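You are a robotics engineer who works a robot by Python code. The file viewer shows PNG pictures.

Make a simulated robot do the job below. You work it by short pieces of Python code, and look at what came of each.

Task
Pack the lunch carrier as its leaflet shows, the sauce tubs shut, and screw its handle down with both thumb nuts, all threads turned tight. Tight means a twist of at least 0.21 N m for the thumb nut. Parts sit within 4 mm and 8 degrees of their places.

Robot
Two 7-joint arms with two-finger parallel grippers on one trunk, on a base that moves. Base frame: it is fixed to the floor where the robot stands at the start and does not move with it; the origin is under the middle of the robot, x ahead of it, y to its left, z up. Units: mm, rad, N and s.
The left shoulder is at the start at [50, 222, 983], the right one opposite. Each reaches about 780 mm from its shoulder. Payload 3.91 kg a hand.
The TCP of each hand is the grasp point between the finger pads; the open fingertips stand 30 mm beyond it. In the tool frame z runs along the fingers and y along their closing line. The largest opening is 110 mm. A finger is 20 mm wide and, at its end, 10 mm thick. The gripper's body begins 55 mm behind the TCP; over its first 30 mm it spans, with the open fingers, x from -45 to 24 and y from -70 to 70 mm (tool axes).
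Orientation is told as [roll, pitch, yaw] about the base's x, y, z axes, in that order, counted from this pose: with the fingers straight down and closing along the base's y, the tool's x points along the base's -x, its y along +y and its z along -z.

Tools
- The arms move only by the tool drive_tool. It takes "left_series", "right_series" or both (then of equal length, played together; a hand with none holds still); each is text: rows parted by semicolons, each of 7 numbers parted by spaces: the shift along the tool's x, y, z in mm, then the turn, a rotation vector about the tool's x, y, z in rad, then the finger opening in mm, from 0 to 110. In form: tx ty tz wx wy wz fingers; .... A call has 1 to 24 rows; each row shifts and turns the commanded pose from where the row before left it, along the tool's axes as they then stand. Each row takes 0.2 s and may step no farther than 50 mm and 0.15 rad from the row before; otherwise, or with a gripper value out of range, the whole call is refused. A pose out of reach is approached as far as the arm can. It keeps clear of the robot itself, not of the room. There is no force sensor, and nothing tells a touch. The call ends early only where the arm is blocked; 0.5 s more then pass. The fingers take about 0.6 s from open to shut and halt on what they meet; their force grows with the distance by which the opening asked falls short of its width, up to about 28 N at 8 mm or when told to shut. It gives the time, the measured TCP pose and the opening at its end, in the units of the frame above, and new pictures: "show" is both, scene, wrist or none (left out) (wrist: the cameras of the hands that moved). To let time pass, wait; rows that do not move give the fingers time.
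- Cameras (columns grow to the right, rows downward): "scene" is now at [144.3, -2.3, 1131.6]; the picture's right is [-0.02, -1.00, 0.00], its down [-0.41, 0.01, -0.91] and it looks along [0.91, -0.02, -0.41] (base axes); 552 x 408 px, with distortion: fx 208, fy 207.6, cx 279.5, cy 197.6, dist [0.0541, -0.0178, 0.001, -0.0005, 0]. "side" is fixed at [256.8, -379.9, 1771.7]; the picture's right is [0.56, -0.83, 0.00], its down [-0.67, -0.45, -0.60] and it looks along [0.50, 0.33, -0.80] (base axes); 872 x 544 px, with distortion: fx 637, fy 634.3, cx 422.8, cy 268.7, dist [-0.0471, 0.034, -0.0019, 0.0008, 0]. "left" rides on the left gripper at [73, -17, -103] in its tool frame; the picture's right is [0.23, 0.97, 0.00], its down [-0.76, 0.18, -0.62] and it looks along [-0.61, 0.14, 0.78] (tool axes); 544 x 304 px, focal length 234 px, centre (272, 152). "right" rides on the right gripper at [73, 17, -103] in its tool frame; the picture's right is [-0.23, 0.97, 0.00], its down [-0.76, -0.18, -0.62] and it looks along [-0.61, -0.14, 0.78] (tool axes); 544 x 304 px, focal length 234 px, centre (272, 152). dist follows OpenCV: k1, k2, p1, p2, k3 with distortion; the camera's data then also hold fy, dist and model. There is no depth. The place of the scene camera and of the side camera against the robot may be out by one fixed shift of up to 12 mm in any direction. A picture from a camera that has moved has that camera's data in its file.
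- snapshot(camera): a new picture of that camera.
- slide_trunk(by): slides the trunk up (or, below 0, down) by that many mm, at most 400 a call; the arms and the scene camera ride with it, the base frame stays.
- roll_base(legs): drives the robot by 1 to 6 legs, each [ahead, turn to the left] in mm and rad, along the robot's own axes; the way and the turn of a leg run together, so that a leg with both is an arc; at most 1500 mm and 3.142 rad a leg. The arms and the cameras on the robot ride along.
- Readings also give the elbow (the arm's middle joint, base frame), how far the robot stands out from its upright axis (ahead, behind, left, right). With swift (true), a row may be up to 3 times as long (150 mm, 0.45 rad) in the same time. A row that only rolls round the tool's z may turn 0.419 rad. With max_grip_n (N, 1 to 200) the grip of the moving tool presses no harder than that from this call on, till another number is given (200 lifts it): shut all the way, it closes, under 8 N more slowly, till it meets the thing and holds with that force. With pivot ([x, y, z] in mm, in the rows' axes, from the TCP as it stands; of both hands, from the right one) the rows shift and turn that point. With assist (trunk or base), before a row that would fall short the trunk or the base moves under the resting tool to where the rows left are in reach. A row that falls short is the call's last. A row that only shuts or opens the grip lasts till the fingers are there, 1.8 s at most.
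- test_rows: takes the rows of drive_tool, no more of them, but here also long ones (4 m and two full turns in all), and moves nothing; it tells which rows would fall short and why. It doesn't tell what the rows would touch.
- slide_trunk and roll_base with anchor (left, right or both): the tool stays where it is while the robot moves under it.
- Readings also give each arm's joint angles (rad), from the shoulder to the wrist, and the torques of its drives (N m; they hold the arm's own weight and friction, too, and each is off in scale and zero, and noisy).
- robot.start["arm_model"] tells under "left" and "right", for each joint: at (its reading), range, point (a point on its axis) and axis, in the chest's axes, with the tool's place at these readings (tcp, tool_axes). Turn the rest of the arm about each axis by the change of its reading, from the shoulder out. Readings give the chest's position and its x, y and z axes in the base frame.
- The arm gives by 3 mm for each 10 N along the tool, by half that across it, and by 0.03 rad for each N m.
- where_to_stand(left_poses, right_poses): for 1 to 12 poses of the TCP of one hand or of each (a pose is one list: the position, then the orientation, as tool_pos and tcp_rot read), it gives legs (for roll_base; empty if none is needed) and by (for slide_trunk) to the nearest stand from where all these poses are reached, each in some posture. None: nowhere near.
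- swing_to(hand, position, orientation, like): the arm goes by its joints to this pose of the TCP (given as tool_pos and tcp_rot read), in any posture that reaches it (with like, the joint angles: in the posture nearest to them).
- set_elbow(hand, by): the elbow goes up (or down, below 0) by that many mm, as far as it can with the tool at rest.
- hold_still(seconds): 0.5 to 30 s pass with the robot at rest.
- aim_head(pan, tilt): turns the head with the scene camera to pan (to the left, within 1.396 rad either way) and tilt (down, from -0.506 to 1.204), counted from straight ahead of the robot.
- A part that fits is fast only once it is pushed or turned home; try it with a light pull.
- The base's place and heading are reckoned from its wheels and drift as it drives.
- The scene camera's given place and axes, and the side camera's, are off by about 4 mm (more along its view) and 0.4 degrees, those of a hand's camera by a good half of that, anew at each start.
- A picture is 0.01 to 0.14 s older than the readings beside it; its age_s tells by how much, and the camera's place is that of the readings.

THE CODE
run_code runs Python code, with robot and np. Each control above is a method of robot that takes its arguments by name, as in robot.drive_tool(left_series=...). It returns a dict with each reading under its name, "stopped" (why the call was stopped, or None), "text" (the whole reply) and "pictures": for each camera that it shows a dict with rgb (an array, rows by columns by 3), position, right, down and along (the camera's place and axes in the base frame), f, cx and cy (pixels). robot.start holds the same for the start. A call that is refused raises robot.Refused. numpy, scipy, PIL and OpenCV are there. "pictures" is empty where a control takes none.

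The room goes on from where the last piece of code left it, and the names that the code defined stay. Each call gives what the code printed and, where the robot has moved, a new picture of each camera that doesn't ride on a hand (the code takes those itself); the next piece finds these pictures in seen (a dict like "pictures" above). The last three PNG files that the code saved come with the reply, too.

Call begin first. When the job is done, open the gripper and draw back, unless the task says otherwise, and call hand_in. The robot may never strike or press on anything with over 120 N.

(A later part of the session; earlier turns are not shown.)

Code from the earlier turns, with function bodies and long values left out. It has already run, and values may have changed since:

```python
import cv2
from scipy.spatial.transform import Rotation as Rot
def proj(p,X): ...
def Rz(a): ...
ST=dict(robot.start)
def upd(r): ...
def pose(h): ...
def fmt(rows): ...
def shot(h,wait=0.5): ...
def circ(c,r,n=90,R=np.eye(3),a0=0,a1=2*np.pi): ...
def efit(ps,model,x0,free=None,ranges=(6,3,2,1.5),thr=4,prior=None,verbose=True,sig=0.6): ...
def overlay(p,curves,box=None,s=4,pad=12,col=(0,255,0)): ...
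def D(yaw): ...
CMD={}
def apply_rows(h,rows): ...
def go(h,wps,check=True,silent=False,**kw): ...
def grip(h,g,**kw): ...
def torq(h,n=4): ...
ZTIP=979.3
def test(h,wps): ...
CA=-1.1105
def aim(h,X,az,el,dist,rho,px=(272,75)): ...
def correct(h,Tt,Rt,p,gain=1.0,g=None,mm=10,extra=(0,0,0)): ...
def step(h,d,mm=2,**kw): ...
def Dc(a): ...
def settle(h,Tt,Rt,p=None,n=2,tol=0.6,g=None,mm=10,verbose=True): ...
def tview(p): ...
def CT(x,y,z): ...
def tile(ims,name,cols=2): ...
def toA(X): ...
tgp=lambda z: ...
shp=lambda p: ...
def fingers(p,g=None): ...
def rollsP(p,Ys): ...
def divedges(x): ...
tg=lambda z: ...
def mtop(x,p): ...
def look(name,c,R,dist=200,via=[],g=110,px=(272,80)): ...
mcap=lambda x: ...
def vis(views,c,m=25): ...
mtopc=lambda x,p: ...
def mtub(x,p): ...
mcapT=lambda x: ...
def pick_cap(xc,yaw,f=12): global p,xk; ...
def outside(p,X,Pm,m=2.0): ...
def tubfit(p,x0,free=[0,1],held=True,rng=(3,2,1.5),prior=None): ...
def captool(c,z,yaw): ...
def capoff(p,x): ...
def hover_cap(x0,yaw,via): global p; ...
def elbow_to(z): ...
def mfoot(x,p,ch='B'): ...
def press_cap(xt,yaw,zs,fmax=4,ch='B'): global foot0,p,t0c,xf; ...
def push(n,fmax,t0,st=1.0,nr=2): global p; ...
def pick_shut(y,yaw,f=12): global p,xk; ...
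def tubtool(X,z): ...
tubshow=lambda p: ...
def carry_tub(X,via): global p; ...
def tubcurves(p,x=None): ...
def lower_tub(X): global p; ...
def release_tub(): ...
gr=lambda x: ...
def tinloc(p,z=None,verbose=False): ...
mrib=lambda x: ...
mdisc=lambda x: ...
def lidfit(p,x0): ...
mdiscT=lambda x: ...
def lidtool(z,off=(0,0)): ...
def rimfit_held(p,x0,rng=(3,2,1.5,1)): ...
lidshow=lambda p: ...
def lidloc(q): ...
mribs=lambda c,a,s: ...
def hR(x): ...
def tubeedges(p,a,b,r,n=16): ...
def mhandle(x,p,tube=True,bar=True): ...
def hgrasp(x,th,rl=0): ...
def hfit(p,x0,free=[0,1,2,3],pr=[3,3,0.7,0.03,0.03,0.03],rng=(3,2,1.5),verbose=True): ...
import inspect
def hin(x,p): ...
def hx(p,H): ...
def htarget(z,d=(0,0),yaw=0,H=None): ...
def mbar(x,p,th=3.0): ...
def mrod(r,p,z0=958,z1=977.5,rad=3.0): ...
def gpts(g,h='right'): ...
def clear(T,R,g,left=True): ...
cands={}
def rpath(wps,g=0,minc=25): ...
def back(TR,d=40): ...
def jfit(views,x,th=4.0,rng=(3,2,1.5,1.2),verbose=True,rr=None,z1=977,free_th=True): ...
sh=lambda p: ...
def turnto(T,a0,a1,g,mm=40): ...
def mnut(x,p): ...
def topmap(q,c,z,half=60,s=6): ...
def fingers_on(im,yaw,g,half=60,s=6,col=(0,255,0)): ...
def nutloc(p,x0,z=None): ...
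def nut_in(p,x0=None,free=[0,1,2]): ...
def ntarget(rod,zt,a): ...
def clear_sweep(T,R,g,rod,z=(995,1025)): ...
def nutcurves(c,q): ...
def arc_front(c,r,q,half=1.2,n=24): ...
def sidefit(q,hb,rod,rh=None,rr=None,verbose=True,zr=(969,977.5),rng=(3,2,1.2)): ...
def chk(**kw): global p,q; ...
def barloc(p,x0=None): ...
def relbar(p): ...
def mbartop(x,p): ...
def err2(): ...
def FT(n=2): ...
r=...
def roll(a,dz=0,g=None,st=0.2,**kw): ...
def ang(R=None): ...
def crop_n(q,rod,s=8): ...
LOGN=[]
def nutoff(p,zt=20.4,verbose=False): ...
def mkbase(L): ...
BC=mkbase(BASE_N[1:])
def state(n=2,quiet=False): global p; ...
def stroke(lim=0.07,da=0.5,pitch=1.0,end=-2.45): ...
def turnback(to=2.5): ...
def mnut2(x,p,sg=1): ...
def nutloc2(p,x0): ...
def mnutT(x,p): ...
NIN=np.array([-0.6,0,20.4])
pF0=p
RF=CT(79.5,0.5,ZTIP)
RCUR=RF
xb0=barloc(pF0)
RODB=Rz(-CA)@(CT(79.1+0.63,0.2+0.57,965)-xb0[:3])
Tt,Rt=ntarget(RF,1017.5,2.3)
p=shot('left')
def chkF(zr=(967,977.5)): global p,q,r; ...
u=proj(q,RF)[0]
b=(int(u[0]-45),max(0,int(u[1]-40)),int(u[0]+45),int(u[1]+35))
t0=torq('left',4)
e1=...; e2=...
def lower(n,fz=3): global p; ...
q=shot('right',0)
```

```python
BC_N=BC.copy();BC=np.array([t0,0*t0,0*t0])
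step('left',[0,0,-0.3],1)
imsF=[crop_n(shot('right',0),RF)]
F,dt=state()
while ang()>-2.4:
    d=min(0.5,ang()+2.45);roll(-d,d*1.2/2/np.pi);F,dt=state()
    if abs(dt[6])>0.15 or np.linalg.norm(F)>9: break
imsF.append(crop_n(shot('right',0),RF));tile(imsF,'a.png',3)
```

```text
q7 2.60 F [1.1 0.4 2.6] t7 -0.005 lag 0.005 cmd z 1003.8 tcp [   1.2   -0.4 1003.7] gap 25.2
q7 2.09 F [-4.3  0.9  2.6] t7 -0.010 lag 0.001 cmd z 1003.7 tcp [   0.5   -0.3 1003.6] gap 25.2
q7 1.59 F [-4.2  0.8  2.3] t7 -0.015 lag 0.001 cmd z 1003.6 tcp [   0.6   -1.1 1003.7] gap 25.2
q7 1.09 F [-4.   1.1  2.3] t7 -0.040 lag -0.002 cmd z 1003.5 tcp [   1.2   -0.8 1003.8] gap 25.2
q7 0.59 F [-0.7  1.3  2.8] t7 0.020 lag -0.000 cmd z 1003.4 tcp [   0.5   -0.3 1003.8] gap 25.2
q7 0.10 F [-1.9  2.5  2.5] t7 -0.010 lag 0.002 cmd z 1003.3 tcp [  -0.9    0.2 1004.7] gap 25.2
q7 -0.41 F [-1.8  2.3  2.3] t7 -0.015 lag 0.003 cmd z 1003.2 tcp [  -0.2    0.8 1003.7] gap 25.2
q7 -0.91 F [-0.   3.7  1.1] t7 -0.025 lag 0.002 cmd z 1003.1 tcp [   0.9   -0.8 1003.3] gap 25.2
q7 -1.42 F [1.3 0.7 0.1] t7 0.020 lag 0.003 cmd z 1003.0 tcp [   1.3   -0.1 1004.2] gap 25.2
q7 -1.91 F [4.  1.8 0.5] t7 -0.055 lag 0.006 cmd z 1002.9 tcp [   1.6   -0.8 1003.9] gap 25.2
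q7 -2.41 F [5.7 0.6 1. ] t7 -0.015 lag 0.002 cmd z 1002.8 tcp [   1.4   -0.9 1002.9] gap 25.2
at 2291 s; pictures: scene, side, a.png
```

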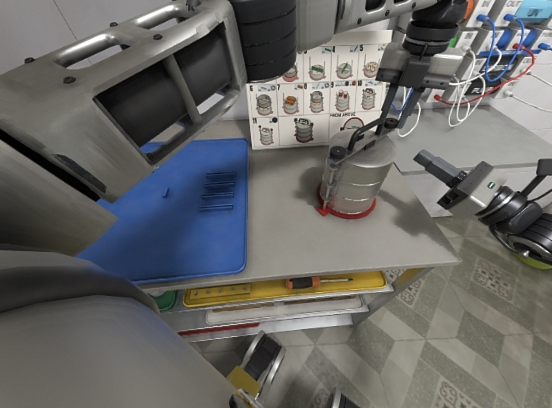

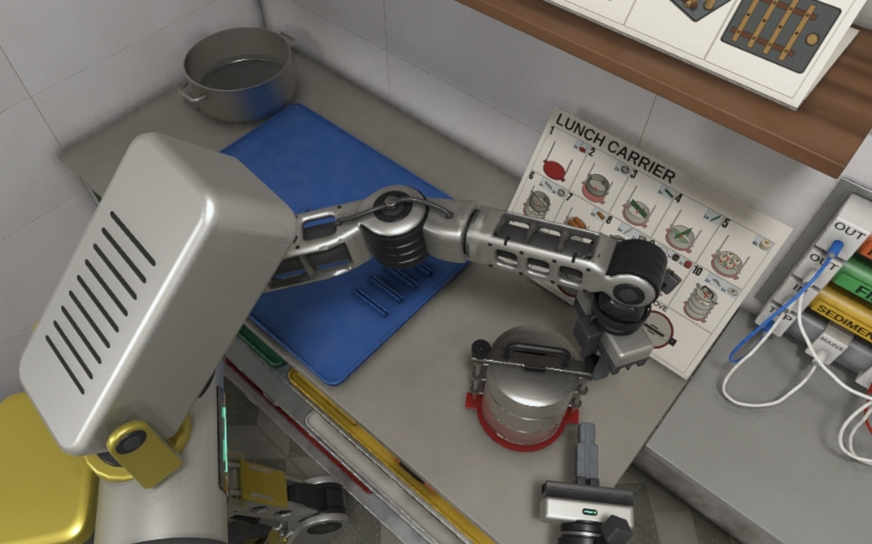

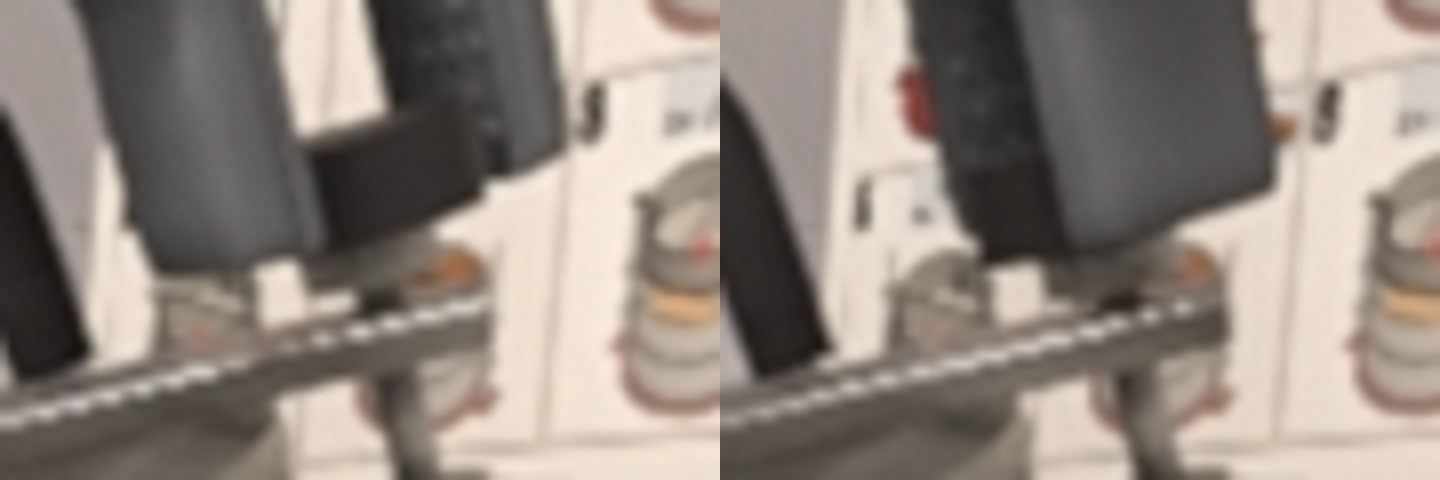

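```python
grip('left',33);F,dt=state()
def nutoff(p,zt=20.4,verbose=False):
    x=efit([tview(p)],mnutT,np.r_[0,0,zt,13.7,3.0,10],free=[0,1],ranges=(3,2,1.5),prior=[2,2,1,1,1,1],verbose=verbose);return x[:2]
o=nutoff(p);print('nut in tool',o.round(2),'carrier axes',(Rz(-CA)@p['R']@np.r_[o,0]).round(2))
i0=len(LOGN);offs=[]
while ang()<2.4:
    if np.linalg.norm(o)>1.3: step('left',p['R']@np.r_[o,0]*0.6,1)
    roll(min(0.62,2.5-ang()),0);F,dt=state();o=nutoff(p);offs.append((p['R'],o));print('    nut in tool',o.round(1),'carrier axes',(Rz(-CA)@p['R']@np.r_[o,0]).round(1))
    if abs(dt[6])>0.15 or np.linalg.norm(F)>6: break
BASE_F=LOGN[i0:]
imsF.append(crop_n(shot('right',0),RF));tile([imsF[0],imsF[-1],overlay(p,[],box=(200,60,340,180),s=4)],'a.png',3)
```

```text
gap 33.5 
q7 -2.41 F [ 0.4  0.8 -0.3] t7 0.000 lag 0.001 cmd z 1002.8 tcp [   0.2   -0.6 1004.2] gap 33.5
nut in tool [0.29 0.93] carrier axes [ 0.66 -0.72 -0.  ]
q7 -1.79 F [0.4 0.5 0.1] t7 0.000 lag -0.000 cmd z 1002.8 tcp [   0.6   -1.2 1003.7] gap 33.5
    nut in tool [-0.7  0.8] carrier axes [ 0.4 -1.   0. ]
q7 -1.17 F [ 0.5  0.5 -0.2] t7 -0.015 lag -0.000 cmd z 1002.8 tcp [   0.8   -1.1 1004.4] gap 33.5
    nut in tool [-1.  -0.1] carrier axes [-0. -1. -0.]
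q7 -0.55 F [ 0.3  0.6 -0.1] t7 -0.015 lag 0.003 cmd z 1002.8 tcp [   1.2   -0.4 1002.4] gap 33.5
    nut in tool [-0.7 -0.5] carrier axes [ 0.1 -0.8 -0. ]
q7 0.07 F [ 0.6  0.5 -0.2] t7 -0.010 lag 0.003 cmd z 1002.8 tcp [   0.7   -0.9 1003.1] gap 33.5
    nut in tool [ 0.4 -0.4] carrier axes [-0.5 -0.3 -0. ]
q7 0.69 F [ 0.6  0.7 -0.5] t7 -0.025 lag -0.001 cmd z 1002.8 tcp [   1.7   -0.8 1002.5] gap 33.5
    nut in tool [ 0.9 -0.9] carrier axes [-0.5 -1.2 -0. ]
q7 1.31 F [ 0.2  0.1 -0.3] t7 -0.020 lag 0.001 cmd z 1002.8 tcp [   0.9   -1.2 1003.7] gap 33.5
    nut in tool [ 0.6 -0.3] carrier axes [-0.1 -0.6 -0. ]
q7 1.93 F [ 0.3  0.  -0.2] t7 -0.020 lag 0.003 cmd z 1002.8 tcp [   1.1   -0.7 1004.3] gap 33.5
    nut in tool [ 0.8 -0.4] carrier axes [ 0.4 -0.8 -0. ]
q7 2.49 F [-0.  -0.1  0.2] t7 -0.020 lag 0.003 cmd z 1002.8 tcp [   1.1   -0.9 1002.8] gap 33.5
    nut in tool [0.4 0.4] carrier axes [-0.  -0.6 -0. ]
at 2311 s; pictures: scene, side, a.png
```

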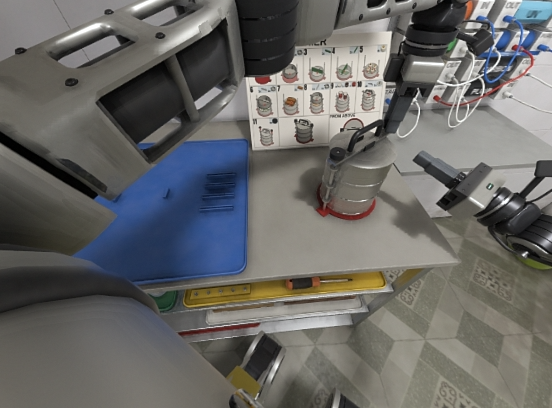

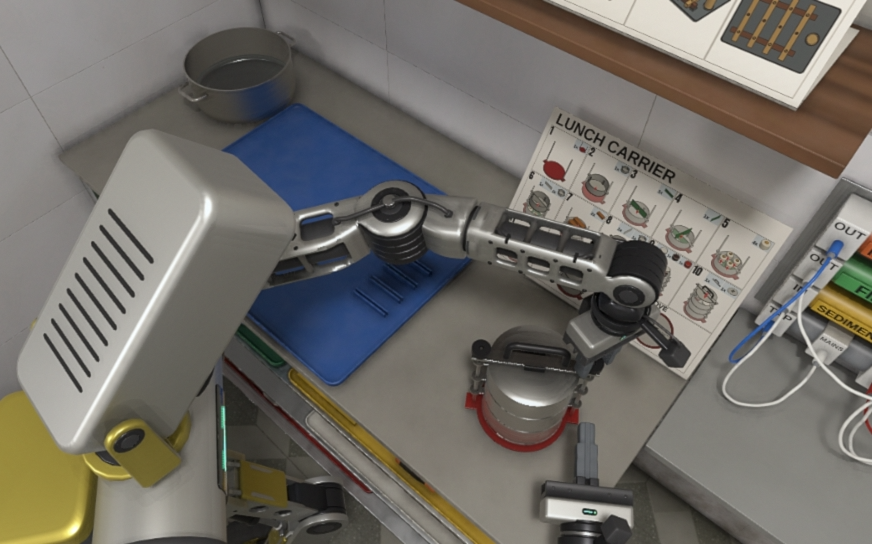

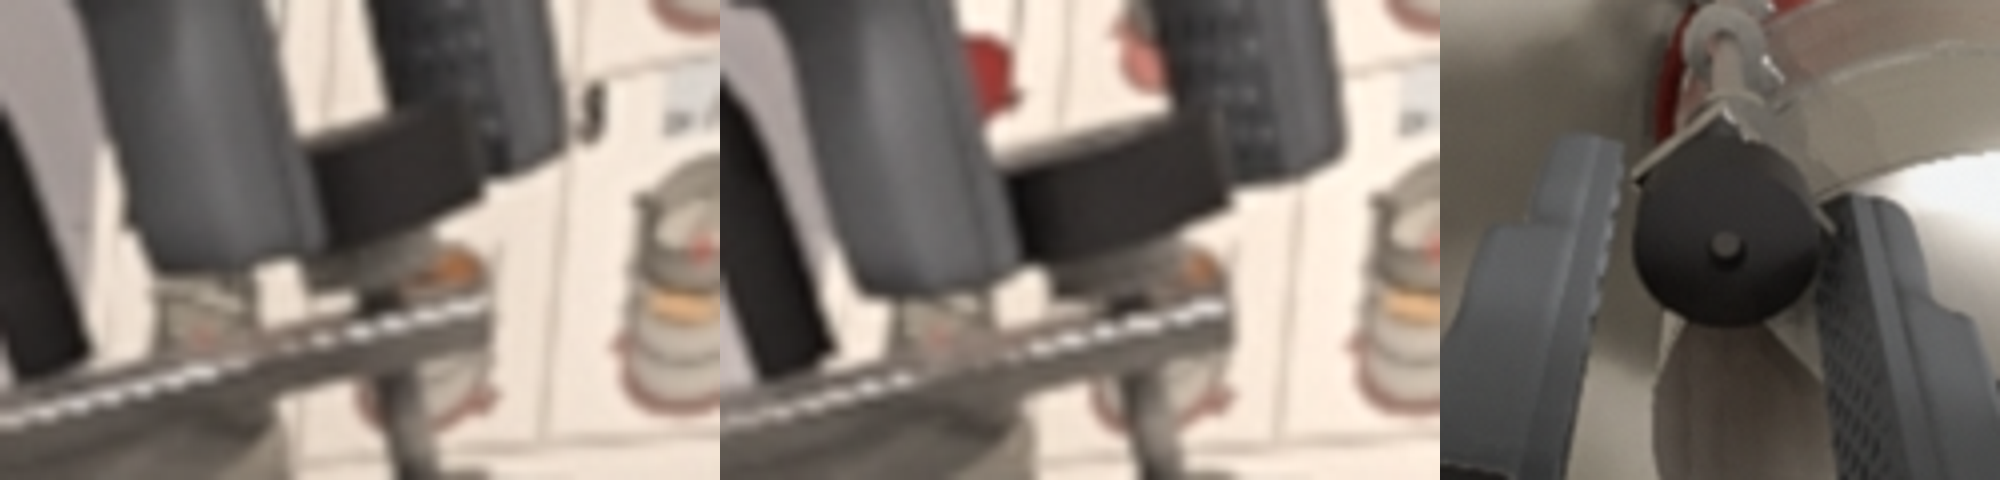

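```python
BC=mkbase(BASE_F);BC_F=BC.copy()
step('left',Rz(CA)@[0,-0.7,0],1)
def stroke(lim=0.11,da=0.5,pitch=1.25,end=-2.45):
    grip('left',0);F,dt=state()
    while ang()>end+0.05:
        if np.linalg.norm(F[:2])>2 or abs(F[2])>3: step('left',np.clip(F*[0.08,0.08,0.1],-0.4,0.4),1)
        d=min(da,ang()-end);roll(-d,d*pitch/2/np.pi);F,dt=state()
        if abs(dt[6])>lim:
            F,dt=state(6)
            if abs(dt[6])>lim: return False
        if np.linalg.norm(F)>8: return False
    return True
def sidecrop(s=5):
    im=robot.snapshot(camera='side')['pictures']['side']['rgb'];return cv2.resize(im[315:465,450:620],None,fx=s,fy=s,interpolation=cv2.INTER_CUBIC)
for k in range(2):
    ok=stroke()
    if not ok: break
    o=turnback();imsF.append(crop_n(shot('right',0),RF))
    if np.linalg.norm(o)>0.7: step('left',p['R']@np.r_[o,0]*0.5,1)
if not ok: imsF.append(crop_n(shot('right',0),RF))
tile(imsF[2:],'a.png',3)
```

```text
gap 26.3 
q7 2.50 F [2.5 1.  0.4] t7 0.006 lag 0.001 cmd z 1002.8 tcp [   0.3   -1.8 1002.7] gap 26.3
q7 2.00 F [2.5 1.7 0.2] t7 -0.014 lag -0.001 cmd z 1002.8 tcp [   0.6   -1.  1002.2] gap 26.3
q7 1.50 F [-1.2  0.1 -3.1] t7 0.061 lag 0.003 cmd z 1002.7 tcp [   0.3   -2.1 1002.3] gap 26.3
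q7 1.00 F [-0.4  0.1 -2.7] t7 0.066 lag 0.001 cmd z 1002.3 tcp [   1.3   -2.5 1002.3] gap 26.3
q7 0.50 F [-1.1 -0.3 -2.8] t7 0.061 lag 0.003 cmd z 1002.2 tcp [   1.5   -2.3 1002.2] gap 26.3
q7 -0.00 F [-1.8 -0.6 -5.7] t7 0.061 lag 0.001 cmd z 1002.1 tcp [   0.6   -0.9 1003.1] gap 26.3
q7 -0.50 F [-0.5 -0.7 -2.8] t7 0.061 lag 0.004 cmd z 1001.6 tcp [   0.7   -1.4 1003.4] gap 26.1
q7 -1.00 F [-1.4 -0.4 -3.2] t7 0.066 lag 0.001 cmd z 1001.5 tcp [   1.    -1.6 1003.3] gap 26.1
q7 -1.50 F [-1.   0.3 -3.4] t7 0.071 lag 0.003 cmd z 1001.1 tcp [   0.7   -1.1 1002.9] gap 26.1
q7 -2.00 F [-0.6  0.2 -3. ] t7 0.056 lag 0.000 cmd z 1000.6 tcp [   0.7   -1.5 1003.1] gap 26.1
q7 -2.44 F [-1.   0.7 -3.3] t7 0.071 lag 0.004 cmd z 1000.2 tcp [   0.1   -1.1 1003.4] gap 26.1
gap 33.0 
back at 2.48, nut in tool [-1.3 -0.7]
gap 26.9 
q7 2.48 F [ 0.8  0.2 -0.1] t7 0.031 lag -0.000 cmd z 1000.2 tcp [   1.6   -2.2 1001.3] gap 26.9
q7 1.99 F [ 0.5  0.6 -0.1] t7 0.066 lag 0.007 cmd z 1000.1 tcp [   1.7   -1.6 1001.5] gap 26.9
q7 1.49 F [ 0.1 -0.1  0.2] t7 0.056 lag 0.005 cmd z 1000.0 tcp [   1.6   -1.7 1001.1] gap 26.9
q7 0.99 F [3.6 1.1 1.1] t7 -0.024 lag -0.000 cmd z 1000.0 tcp [   1.8   -0.9 1001.2] gap 26.9
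q7 0.49 F [ 3.  -0.9  0.1] t7 0.051 lag -0.001 cmd z 1000.0 tcp [   1.4   -1.6 1000.9] gap 26.9
q7 -0.01 F [ 3.7 -1.2  0.6] t7 -0.024 lag -0.002 cmd z 999.9 tcp [   1.4   -1.4 1001.2] gap 26.9
q7 -0.51 F [-2.4 -0.7 -6.1] t7 0.066 lag 0.005 cmd z 999.8 tcp [   1.9   -1.8 1000.5] gap 26.9
q7 -1.01 F [-1.7 -0.  -3.5] t7 0.071 lag 0.002 cmd z 999.3 tcp [   1.6   -1.3 1000.8] gap 26.9
q7 -1.51 F [-1.5  0.2 -3.1] t7 0.061 lag 0.008 cmd z 998.9 tcp [   1.1   -1.1 1001.1] gap 26.9
q7 -2.01 F [-1.1  0.2 -3.2] t7 0.061 lag 0.005 cmd z 998.5 tcp [   1.1   -1.2 1001.1] gap 26.9
q7 -2.45 F [-1.2  0.6 -3.3] t7 0.066 lag 0.006 cmd z 998.1 tcp [   1.2   -1.4 1000.6] gap 26.9
gap 32.9 
back at 2.50, nut in tool [-0.9 -0.4]
tile scaled 0.9259259259259259
at 2377 s; pictures: scene, side, a.png
```

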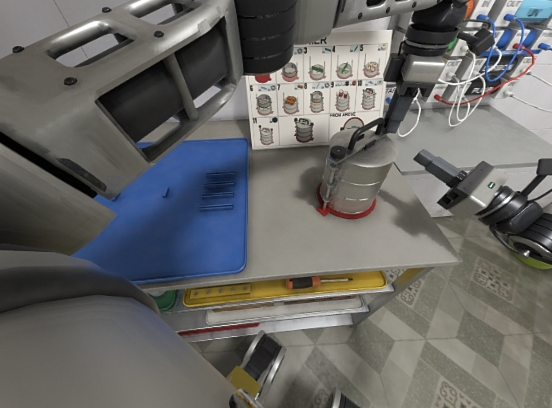

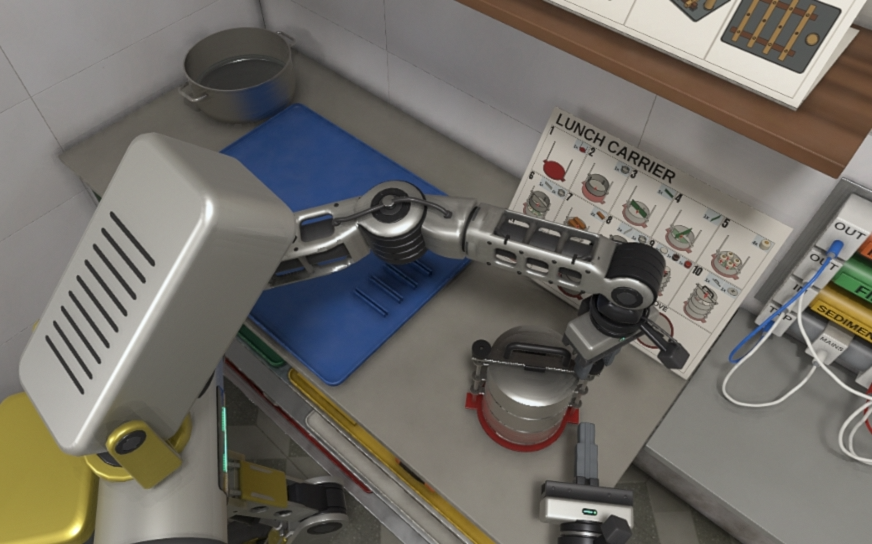

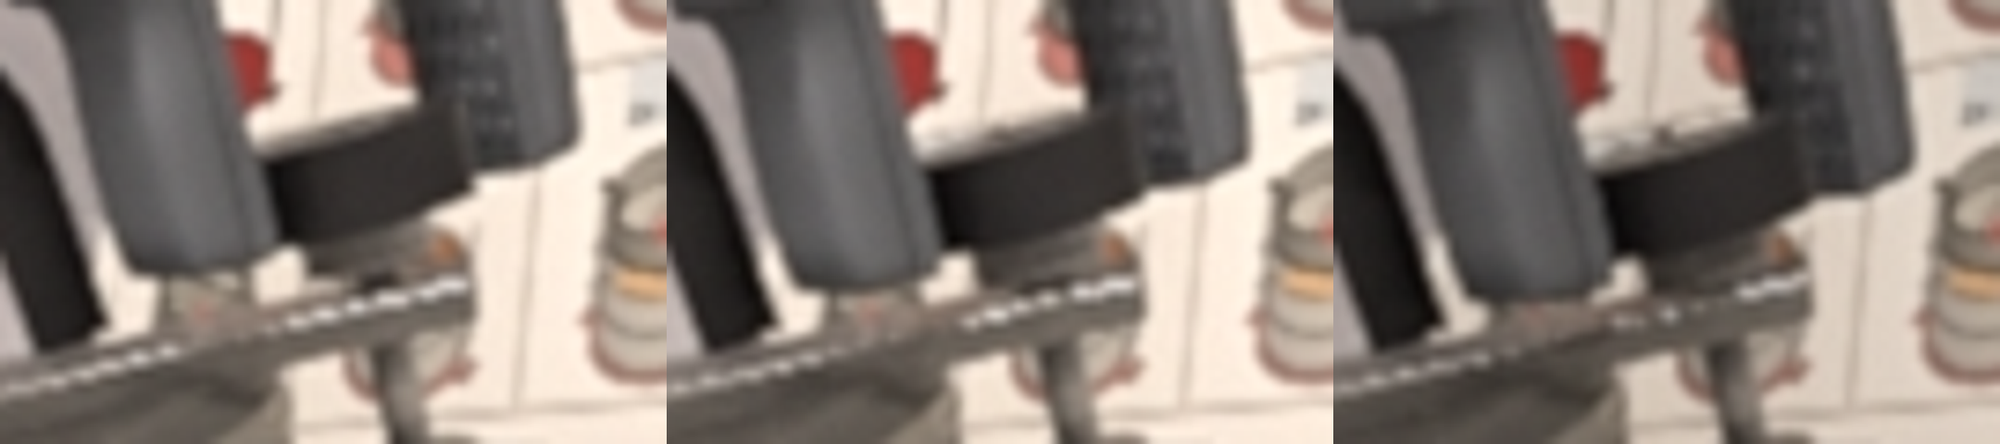

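```python
print(CMD['left'][0],shot('left',0)['T'])
step('left',[0,0,1.5],1);F,dt=state();print(nutoff(p))
def sideshot(): return robot.snapshot(camera='side')['pictures']['side']['rgb']
def track(ref,im,box):
    g=lambda a:cv2.GaussianBlur(cv2.cvtColor(a,cv2.COLOR_RGB2GRAY).astype(np.float32),(0,0),0.8)
    A,B=g(ref),g(im);x0,y0,x1,y1=box;m=10
    r=cv2.matchTemplate(B[y0-m:y1+m,x0-m:x1+m],A[y0:y1,x0:x1],cv2.TM_CCOEFF_NORMED);j,i=np.unravel_index(r.argmax(),r.shape)
    f=lambda a,b,c:0.5*(a-c)/(a-2*b+c)
    if 0<i<2*m and 0<j<2*m: return np.array([i-m+f(*r[j,i-1:i+2]),j-m+f(*r[j-1:j+2,i])])
    return np.array([i-m,j-m],float)
BOXN=(462,388,486,414);BOXF=(560,404,584,428)
def carmove(): 
    im=sideshot();return track(SREF,im,BOXN),track(SREF,im,BOXF)
SREF=sideshot()
grip('left',0);F,dt=state()
while ang()>-2.4:
    roll(-0.25,0.05,st=0.125);F,dt=state(3);a_,b_=carmove();print('     carrier px',a_.round(1),b_.round(1))
    if abs(dt[6])>0.11 or np.linalg.norm(F)>8 or np.linalg.norm(a_)>1.0: break
imsF.append(crop_n(shot('right',0),RF));tile(imsF[-2:]+[sidecrop(3)],'a.png',3)
```

```text
[ 738.93 -341.85  998.07] [ 741.55 -341.03  999.78]
q7 2.50 F [-0.1  0.2  0. ] t7 0.026 lag 0.003 cmd z 999.6 tcp [   1.1   -0.9 1001.1] gap 32.9
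[ 0.4  -0.45]
gap 26.2 
q7 2.50 F [2.  0.2 0.2] t7 0.016 lag 0.003 cmd z 999.6 tcp [   1.4   -0.9 1001.1] gap 26.2
q7 2.25 F [0.  0.3 0. ] t7 0.062 lag 0.008 cmd z 999.5 tcp [   1.8   -1.3 1001.6] gap 26.2
     carrier px [-0.  -0.1] [0.1 0.1]
q7 2.00 F [ 0.2  0.4 -0. ] t7 0.056 lag 0.002 cmd z 999.5 tcp [   1.3   -0.4 1001.7] gap 26.2
     carrier px [-0. -0.] [0.1 0.1]
q7 1.76 F [ 0.3 -0.1  0.3] t7 0.059 lag 0.005 cmd z 999.4 tcp [   1.1   -1.9 1000.9] gap 26.2
     carrier px [-0.1 -0. ] [0.1 0.1]
q7 1.51 F [ 2.4 -1.1 -2. ] t7 0.012 lag 0.004 cmd z 999.4 tcp [   1.    -1.6 1001.2] gap 26.2
     carrier px [-0.1 -0. ] [0.1 0.1]
q7 1.26 F [ 3.6  0.2 -1.8] t7 0.002 lag 0.003 cmd z 999.3 tcp [   0.6   -1.3 1001.6] gap 26.2
     carrier px [-0.1 -0.1] [-0. -0.]
q7 1.00 F [ 4.5 -0.9 -1.7] t7 -0.004 lag 0.006 cmd z 999.3 tcp [   1.6   -1.9 1001.6] gap 26.2
     carrier px [-0.2 -0. ] [-0.1 -0.2]
q7 0.74 F [ 3.  -0.9 -1.7] t7 0.006 lag -0.001 cmd z 999.2 tcp [   0.9   -1.3 1001.6] gap 26.2
     carrier px [-0.2 -0.1] [-0.2 -0.2]
q7 0.50 F [ 3.  -0.5 -2. ] t7 0.042 lag 0.006 cmd z 999.2 tcp [   0.8   -2.  1000.8] gap 26.2
     carrier px [-0.2 -0.1] [-0.2 -0.2]
q7 0.26 F [ 1.7 -0.3 -0.5] t7 -0.018 lag 0.006 cmd z 999.1 tcp [   0.7   -1.8 1001.7] gap 26.1
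     carrier px [-0.2 -0. ] [-0.2 -0.1]
q7 -0.01 F [ 2.1 -2.1 -2.4] t7 -0.001 lag 0.004 cmd z 999.1 tcp [   0.8   -1.9 1001. ] gap 26.1
     carrier px [-0.2 -0. ] [-0.2 -0.2]
q7 -0.26 F [ 2.2  0.8 -1.9] t7 -0.004 lag 0.001 cmd z 999.0 tcp [   0.7   -1.4 1001.4] gap 26.1
     carrier px [-0.2 -0. ] [-0.2 -0.2]
q7 -0.50 F [ 2.4  1.  -2.1] t7 0.032 lag 0.004 cmd z 999.0 tcp [   0.8   -2.6 1000.9] gap 26.1
     carrier px [-0.2 -0.1] [-0.2 -0.1]
q7 -0.75 F [ 3.1 -1.1 -2.4] t7 -0.031 lag 0.002 cmd z 998.9 tcp [   1.3   -2.1 1002. ] gap 26.0
     carrier px [-0.3 -0.1] [-0.3 -0.2]
q7 -1.01 F [ 2.3 -0.5 -2.4] t7 0.066 lag 0.006 cmd z 998.9 tcp [   1.4   -1.6 1001.1] gap 26.0
     carrier px [-0.3 -0.1] [-0.  -0.5]
q7 -1.25 F [-1.7  0.  -5.8] t7 0.026 lag 0.010 cmd z 998.8 tcp [   1.2   -1.8 1000.6] gap 26.0
     carrier px [-0.2 -0.1] [-0.3 -0.4]
q7 -1.51 F [-1.7 -0.1 -6.2] t7 0.049 lag 0.008 cmd z 998.8 tcp [   0.6   -1.8 1000.8] gap 26.0
     carrier px [-0.2 -0.1] [-0.2 -0.4]
q7 -1.76 F [-1.5 -0.  -6.3] t7 0.016 lag 0.008 cmd z 998.7 tcp [   0.9   -1.9 1000.5] gap 25.9
     carrier px [-0.2 -0. ] [-0.2 -0.3]
q7 -2.00 F [-1.6 -0.1 -6.3] t7 0.036 lag 0.008 cmd z 998.7 tcp [   1.1   -1.8 1000.1] gap 25.9
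     carrier px [-0.2 -0. ] [-0.2 -0.3]
q7 -2.26 F [-0.6  0.3 -6.2] t7 -0.001 lag 0.007 cmd z 998.6 tcp [   0.7   -1.6 1000.6] gap 25.9
     carrier px [-0.2 -0. ] [-0.2 -0.2]
q7 -2.50 F [-1.5  0.3 -6.6] t7 -0.011 lag 0.012 cmd z 998.6 tcp [   1.5   -1.6 1001.1] gap 25.8
     carrier px [-0.1 -0. ] [-0.1 -0.2]
at 2425 s; pictures: scene, side, a.png
```

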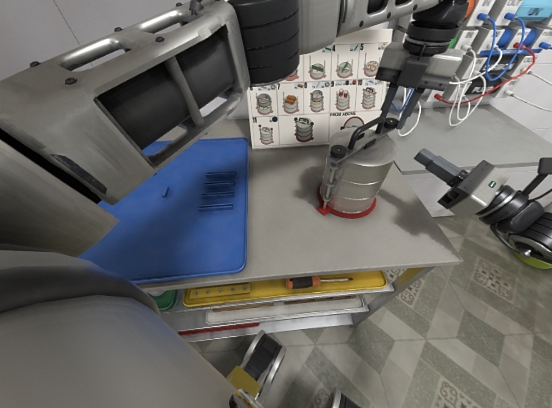

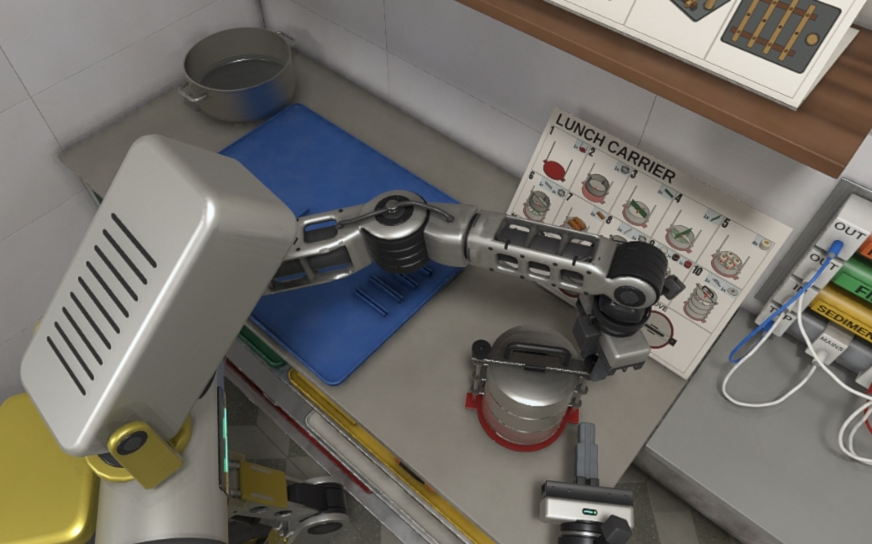

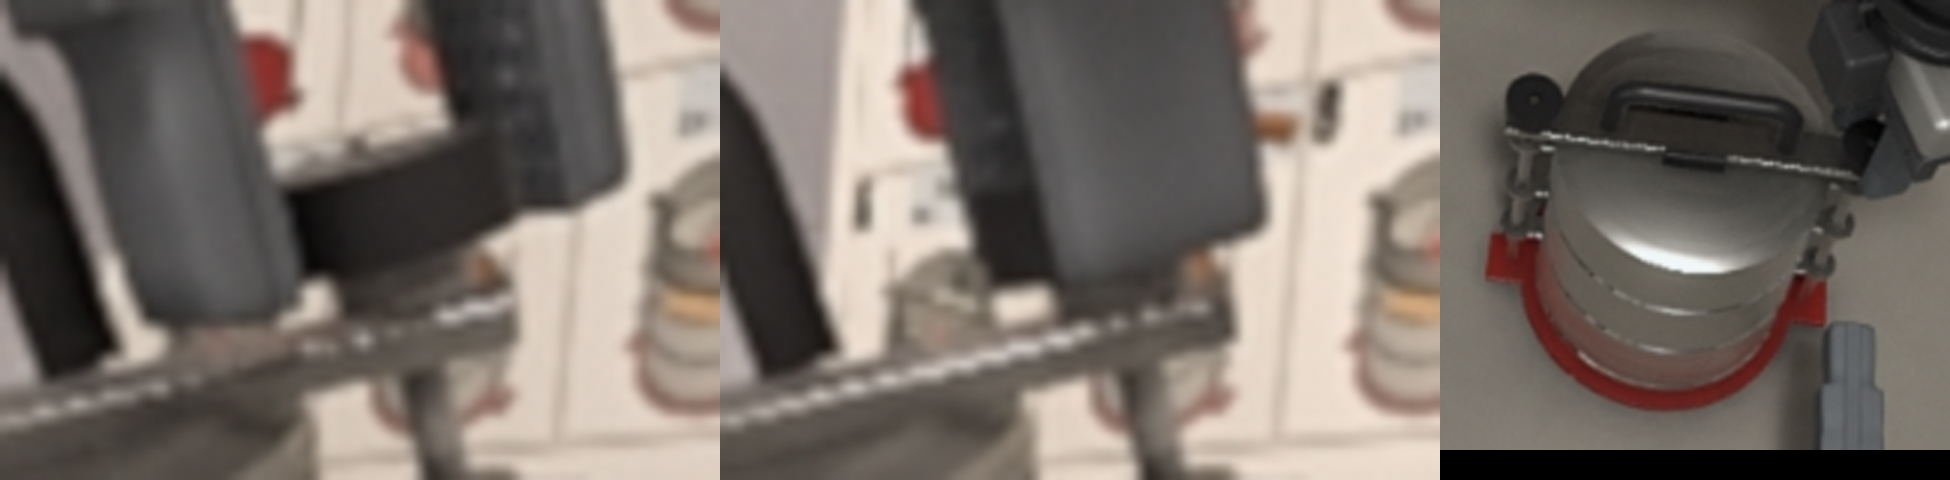

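```python
for l in LOGN[-22:]:
    a=l[0][6];print(l[0].round(3).tolist(),(l[1]-np.r_[1,np.cos(a),np.sin(a)]@BC).round(2))
for i in range(6):
    r_=upd(robot.hold_still(seconds=1.0));a=ang();print(ST['time_s'],ST['left_joint angles'],(np.array(ST['left_joint torques'])-np.r_[1,np.cos(a),np.sin(a)]@BC).round(2))
print(r_['text'])
```

```text
[1.763, 0.058, -1.719, 0.686, 1.792, -1.634, 2.498] [-0.02 -0.22  0.08  0.02 -0.    0.    0.03]
[1.763, 0.058, -1.719, 0.684, 1.792, -1.634, 2.498] [-0.25 -0.58 -0.19  0.21  0.13 -0.38  0.02]
[1.756, 0.059, -1.696, 0.684, 1.77, -1.639, 2.253] [-0.03 -0.52  0.05  0.03  0.03 -0.02  0.06]
[1.747, 0.061, -1.674, 0.688, 1.747, -1.646, 2.002] [-0.03 -0.41  0.11  0.1   0.02 -0.04  0.06]
[1.747, 0.065, -1.681, 0.691, 1.754, -1.639, 1.758] [-0.18 -0.27 -0.14 -0.02 -0.01 -0.07  0.06]
[1.74, 0.068, -1.658, 0.698, 1.733, -1.646, 1.506] [ 0.87  0.58  0.06 -0.13 -0.16 -0.51  0.01]
[1.733, 0.072, -1.637, 0.705, 1.712, -1.651, 1.26] [ 0.51 -0.33  0.26  0.19  0.18 -0.69  0.  ]
[1.756, 0.065, -1.686, 0.693, 1.763, -1.642, 1.005] [ 0.45 -0.   -0.07 -0.12  0.05 -0.95 -0.  ]
[1.747, 0.061, -1.662, 0.681, 1.744, -1.655, 0.744] [ 0.61  0.41 -0.03 -0.11  0.03 -0.61  0.01]
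[1.74, 0.061, -1.642, 0.684, 1.719, -1.662, 0.504] [ 0.86  0.13  0.    0.03  0.08 -0.57  0.04]
[1.731, 0.065, -1.62, 0.686, 1.702, -1.665, 0.255] [-0.06  0.4   0.18 -0.08  0.08 -0.36 -0.02]
[1.756, 0.056, -1.665, 0.67, 1.749, -1.662, -0.007] [ 1.    1.47  0.16 -0.75 -0.12 -0.53 -0.  ]
[1.747, 0.058, -1.641, 0.674, 1.728, -1.669, -0.255] [ 0.67 -0.55  0.56  0.09  0.32 -0.42 -0.  ]
[1.74, 0.058, -1.62, 0.675, 1.707, -1.676, -0.501] [ 0.8  -0.34  0.54  0.32  0.3  -0.4   0.03]
[1.733, 0.059, -1.599, 0.675, 1.689, -1.682, -0.754] [ 0.96  0.65  0.17 -0.23 -0.03 -0.66 -0.03]
[1.742, 0.056, -1.632, 0.667, 1.723, -1.674, -1.007] [ 1.07  0.37  0.24  0.02 -0.02 -0.46  0.07]
[1.735, 0.051, -1.613, 0.656, 1.702, -1.684, -1.255] [ 3.26  0.71  1.16 -0.13 -0.12  0.34  0.03]
[1.728, 0.047, -1.593, 0.649, 1.682, -1.695, -1.508] [ 3.59  0.68  1.03 -0.03 -0.14  0.37  0.05]
[1.723, 0.047, -1.578, 0.653, 1.662, -1.7, -1.756] [ 3.56  0.29  1.14 -0.08 -0.19  0.27  0.02]
[1.719, 0.047, -1.587, 0.656, 1.667, -1.691, -2.005] [ 3.64  0.24  1.09 -0.06 -0.21  0.3   0.04]
[1.714, 0.051, -1.567, 0.66, 1.651, -1.696, -2.257] [ 3.47 -0.22  1.02  0.08 -0.11  0.12 -0.  ]
[1.709, 0.047, -1.552, 0.653, 1.634, -1.703, -2.503] [ 3.83  0.13  1.13  0.19 -0.17  0.32 -0.01]
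2426.5 [1.709, 0.045, -1.552, 0.653, 1.632, -1.705, -2.503] [ 3.58  0.3   1.24  0.56 -0.15  0.23  0.02]
2427.5 [1.709, 0.045, -1.552, 0.653, 1.632, -1.705, -2.503] [ 3.44 -0.14  1.13  0.05 -0.11  0.14 -0.04]
2428.5 [1.709, 0.045, -1.552, 0.653, 1.632, -1.705, -2.503] [ 3.58 -0.02  1.29  0.4  -0.1   0.22  0.01]
2429.5 [1.709, 0.045, -1.552, 0.653, 1.632, -1.705, -2.503] [ 3.43  0.23  1.17  0.49 -0.04  0.19  0.01]
2430.5 [1.709, 0.045, -1.552, 0.653, 1.632, -1.705, -2.503] [ 3.34  0.25  1.18  0.61 -0.05  0.16  0.02]
2431.5 [1.709, 0.045, -1.552, 0.651, 1.632, -1.705, -2.503] [ 3.37  0.02  1.06  0.44 -0.01  0.12 -0.02]
time_s: 2431.5
left_tool_pos: [740.9, -341.7, 1000.9]
left_tcp_rot: [-0.006, -0.006, 2.404]
left_finger_gap: 25.7
left_joint angles: [1.709, 0.045, -1.552, 0.651, 1.632, -1.705, -2.503]
left_joint torques: [20.54, 0.21, 4.43, -0.47, 0.02, 0.11, -0.01]
left_elbow: [668.4, -68.5, 1156.3]
right_tool_pos: [645.3, -386.6, 940.8]
right_tcp_rot: [-3.074, 1.413, 0.548]
right_finger_gap: 0.0
right_joint angles: [1.365, 0.592, -1.944, 1.34, -2.276, -0.798, 0.564]
right_joint torques: [13.07, 0.71, 5.87, 0.16, 0.4, -0.8, -0.04]
right_elbow: [227.0, -462.5, 1053.4]
trunk travel left (down, up): [-355.0, 128.0]
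robot x, y, heading: [267.2, 16.7, -0.763]
stands out: [691.0, 293.0, 293.0, 445.0]
chest position: [268.5, 16.3, 1113.0]
chest axes: [[0.7209, -0.6931, -0.0005], [0.6931, 0.7209, 0.0], [0.0004, -0.0003, 1.0]]
head pan, tilt: [0.548, 0.85]
at 2431 s; pictures: scene, side
```

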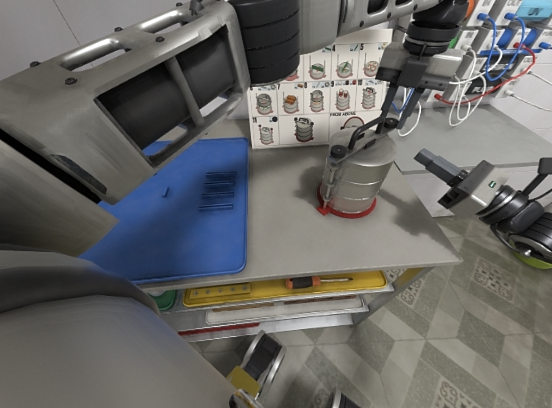

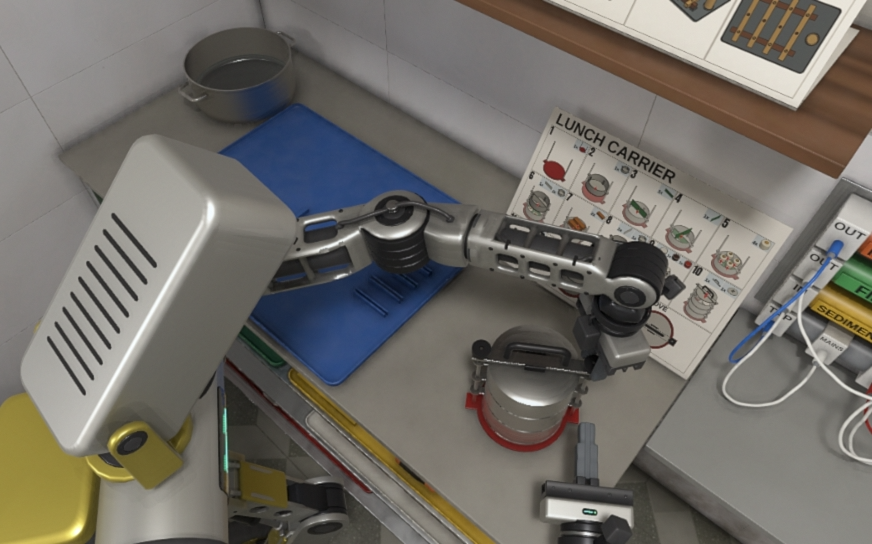

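```python
o=turnback(2.3);print(p['T'],CMD['left'][0])
if np.linalg.norm(o)>0.8: step('left',p['R']@np.r_[o,0]*0.5,1)
F,dt=state(4);SREF=sideshot()
grip('left',0);F,dt=state()
def tighten(da=0.2,lim=0.16,end=-2.4,nmax=40,dz=0.2):
    for i in range(nmax):
        if ang()<end+da: return 'end'
        roll(-da,da*dz,st=0.1);F,dt=state(3);a_,b_=carmove();print('     carrier px',a_.round(1),b_.round(1))
        if abs(dt[6])>lim: return 'torque'
        if np.linalg.norm(F)>9: return 'force'
        if max(np.linalg.norm(a_),np.linalg.norm(b_))>1.2: return 'moved'
    return 'n'
print(tighten())
imsF.append(crop_n(shot('right',0),RF));tile(imsF[-2:]+[sidecrop(3)],'a.png',3)
```

```text
gap 32.7 
back at 2.29, nut in tool [ 0.8 -0.7]
[ 740.51 -341.07 1001.8 ] [ 738.93 -341.85  998.57]
q7 2.29 F [0.1 0.3 0.1] t7 0.018 lag 0.004 cmd z 998.6 tcp [   0.2   -2.3 1001.8] gap 32.7
gap 24.8 
q7 2.29 F [2.8 0.7 0.4] t7 0.011 lag 0.004 cmd z 998.6 tcp [   0.7   -2.1 1001.8] gap 24.8
q7 2.10 F [0.1 0.6 0. ] t7 0.049 lag 0.011 cmd z 998.5 tcp [   1.1   -2.  1001.8] gap 24.8
     carrier px [-0. -0.] [0.  0.1]
q7 1.90 F [ 0.1  0.4 -0. ] t7 0.039 lag 0.011 cmd z 998.5 tcp [   0.8   -2.  1002. ] gap 24.8
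     carrier px [-0. -0.] [0.  0.1]
q7 1.70 F [0.1 0.3 0.1] t7 0.009 lag 0.004 cmd z 998.4 tcp [   1.2   -1.6 1002.2] gap 24.8
     carrier px [-0. -0.] [0.  0.1]
q7 1.50 F [0.1 0.5 0.1] t7 0.042 lag 0.003 cmd z 998.4 tcp [   0.2   -2.1 1002.3] gap 24.8
     carrier px [-0. -0.] [0.  0.1]
q7 1.31 F [-0.1  0.6  0.2] t7 0.042 lag 0.012 cmd z 998.4 tcp [   0.2   -1.5 1001.4] gap 24.8
     carrier px [-0. -0.] [0.  0.1]
q7 1.10 F [-0.2  0.9  0.1] t7 0.032 lag 0.005 cmd z 998.3 tcp [   0.9   -1.7 1001.4] gap 24.8
     carrier px [-0. -0.] [0.1 0.2]
q7 0.90 F [0.3 0.4 0.2] t7 0.052 lag 0.005 cmd z 998.3 tcp [   1.9   -1.6 1002.1] gap 24.8
     carrier px [-0. -0.] [0.1 0.2]
q7 0.70 F [-0.1  0.2  0.3] t7 0.039 lag 0.004 cmd z 998.2 tcp [   1.2   -1.1 1002.5] gap 24.8
     carrier px [-0.1 -0. ] [0.1 0.2]
q7 0.51 F [ 0.1 -0.   0.1] t7 0.032 lag 0.011 cmd z 998.2 tcp [   1.1   -0.8 1002.4] gap 24.8
     carrier px [-0.1 -0. ] [0.1 0.2]
q7 0.30 F [0.2 0.8 0.3] t7 0.042 lag 0.006 cmd z 998.2 tcp [   1.8   -1.1 1002.4] gap 24.8
     carrier px [-0.1  0. ] [0.1 0.1]
q7 0.10 F [0.7 0.5 0.5] t7 0.016 lag 0.004 cmd z 998.1 tcp [   0.3   -1.  1002.3] gap 24.8
     carrier px [-0.1 -0. ] [0.1 0.1]
q7 -0.09 F [3.  1.9 0.4] t7 -0.004 lag 0.005 cmd z 998.1 tcp [   0.6   -1.1 1001.9] gap 24.8
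     carrier px [-0.1 -0. ] [0.1 0.2]
q7 -0.30 F [-0.  -0.2  0.4] t7 0.042 lag 0.009 cmd z 998.0 tcp [   0.8   -1.5 1001.5] gap 24.8
     carrier px [-0.1 -0. ] [0.1 0.2]
q7 -0.50 F [ 0.1 -0.1  0.2] t7 0.046 lag 0.005 cmd z 998.0 tcp [   0.4   -1.3 1002.5] gap 24.8
     carrier px [-0.1 -0. ] [0.1 0.2]
q7 -0.70 F [ 0.1 -0.   0.2] t7 0.039 lag 0.004 cmd z 998.0 tcp [   1.    -1.  1001.9] gap 24.8
     carrier px [-0.1 -0. ] [0.1 0.2]
q7 -0.90 F [0.3 0.  0.1] t7 0.026 lag 0.012 cmd z 997.9 tcp [   1.    -0.8 1002. ] gap 24.8
     carrier px [-0.1 -0. ] [0.1 0.2]
q7 -1.11 F [-1.8 -0.4 -5.9] t7 0.012 lag 0.003 cmd z 997.9 tcp [   1.    -1.8 1002. ] gap 24.8
     carrier px [-0. -0.] [0.1 0.2]
q7 -1.30 F [-2.5 -0.4 -6.3] t7 -0.004 lag 0.010 cmd z 997.8 tcp [   1.4   -0.6 1002.2] gap 24.8
     carrier px [-0. -0.] [0.2 0.3]
q7 -1.50 F [-2.2 -0.5 -6.4] t7 -0.004 lag 0.012 cmd z 997.8 tcp [   1.    -0.8 1001.6] gap 24.8
     carrier px [ 0. -0.] [0.2 0.2]
q7 -1.70 F [-1.8 -0.3 -6.1] t7 0.042 lag 0.013 cmd z 997.8 tcp [   1.6   -0.7 1001.2] gap 24.8
     carrier px [ 0.1 -0. ] [0.2 0.3]
q7 -1.91 F [-1.8 -0.1 -6.4] t7 0.012 lag 0.005 cmd z 997.7 tcp [   1.8   -0.8 1002.3] gap 24.8
     carrier px [ 0.1 -0. ] [0.2 0.3]
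q7 -2.11 F [-2.1  0.1 -6.5] t7 -0.018 lag 0.007 cmd z 997.7 tcp [   2.4   -1.  1002.5] gap 24.8
     carrier px [ 0.2 -0. ] [0.3 0.3]
q7 -2.31 F [-1.5 -0.1 -6.4] t7 0.029 lag 0.007 cmd z 997.6 tcp [   1.9   -1.2 1002. ] gap 24.8
     carrier px [ 0.2 -0. ] [0.3 0.3]
end
at 2496 s; pictures: scene, side, a.png
```

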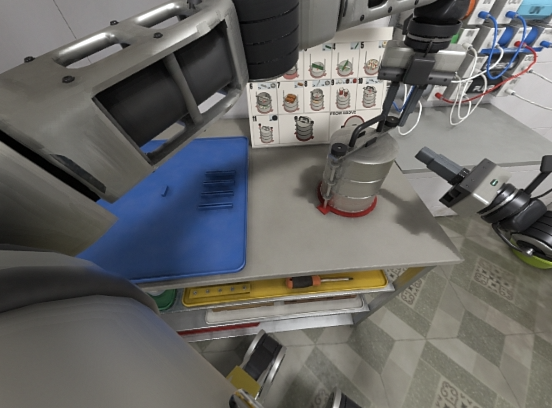

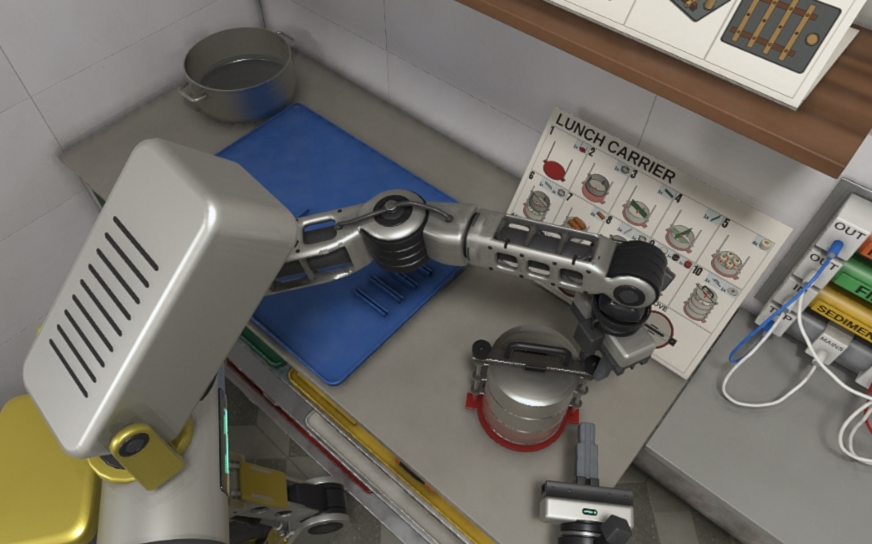

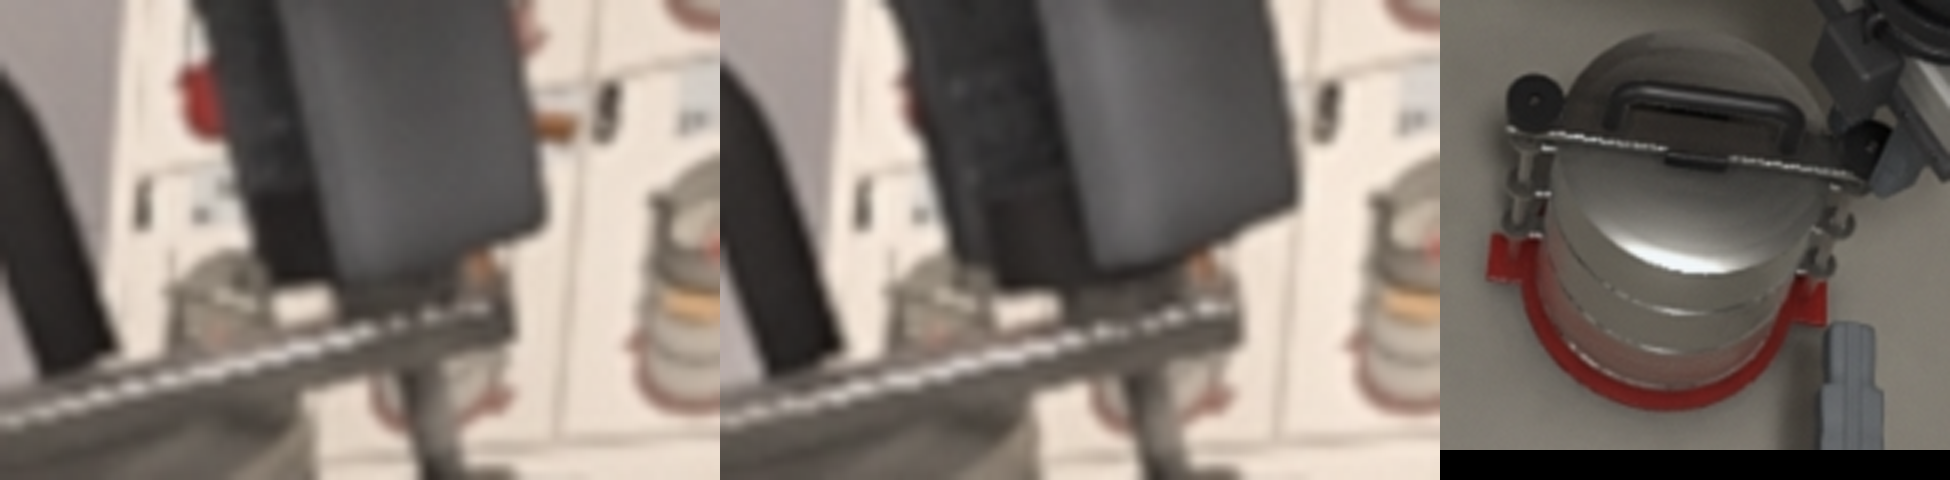

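```python
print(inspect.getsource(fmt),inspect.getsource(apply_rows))
def t7(): return ST['left_joint torques'][6]-BC[0,6]
def probe(d,n=1,hold=3):
    roll(d,0,st=abs(d)/n);v=[t7()];qs=[ang()];tt=[ST['time_s']]
    for i in range(hold): upd(robot.hold_still(seconds=0.5));v.append(t7());qs.append(ang())
    R=pose('left')[1];w=Rot.from_matrix(R@CMD['left'][1].T).as_rotvec()
    print('d %.3f'%d,'t7',np.round(v,2),'q7',qs,'lag %.3f'%w[2]);return v
for i in range(8): probe(-0.006)
for i in range(3): probe(-0.02)
```

```text
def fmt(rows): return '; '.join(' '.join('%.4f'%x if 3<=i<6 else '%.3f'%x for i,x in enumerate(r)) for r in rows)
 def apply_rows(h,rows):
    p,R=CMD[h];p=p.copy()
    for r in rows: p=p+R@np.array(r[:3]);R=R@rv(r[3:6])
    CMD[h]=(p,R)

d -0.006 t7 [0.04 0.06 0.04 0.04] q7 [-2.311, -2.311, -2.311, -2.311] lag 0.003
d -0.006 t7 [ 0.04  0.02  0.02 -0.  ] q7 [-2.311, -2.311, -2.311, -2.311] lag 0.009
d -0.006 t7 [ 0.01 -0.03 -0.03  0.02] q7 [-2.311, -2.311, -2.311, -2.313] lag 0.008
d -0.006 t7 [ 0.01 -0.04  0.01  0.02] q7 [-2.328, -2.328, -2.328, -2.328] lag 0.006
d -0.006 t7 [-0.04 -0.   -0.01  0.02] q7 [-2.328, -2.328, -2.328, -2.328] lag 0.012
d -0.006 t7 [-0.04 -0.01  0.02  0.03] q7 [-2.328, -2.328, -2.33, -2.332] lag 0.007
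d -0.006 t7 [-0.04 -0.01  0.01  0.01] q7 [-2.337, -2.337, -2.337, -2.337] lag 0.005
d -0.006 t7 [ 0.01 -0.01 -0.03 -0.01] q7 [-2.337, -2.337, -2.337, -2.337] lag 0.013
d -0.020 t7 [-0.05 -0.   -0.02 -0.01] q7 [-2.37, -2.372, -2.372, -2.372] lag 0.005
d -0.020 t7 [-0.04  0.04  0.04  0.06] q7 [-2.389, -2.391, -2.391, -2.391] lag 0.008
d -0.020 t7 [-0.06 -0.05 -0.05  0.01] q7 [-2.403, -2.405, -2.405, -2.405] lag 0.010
at 2518 s; pictures: scene, side
```

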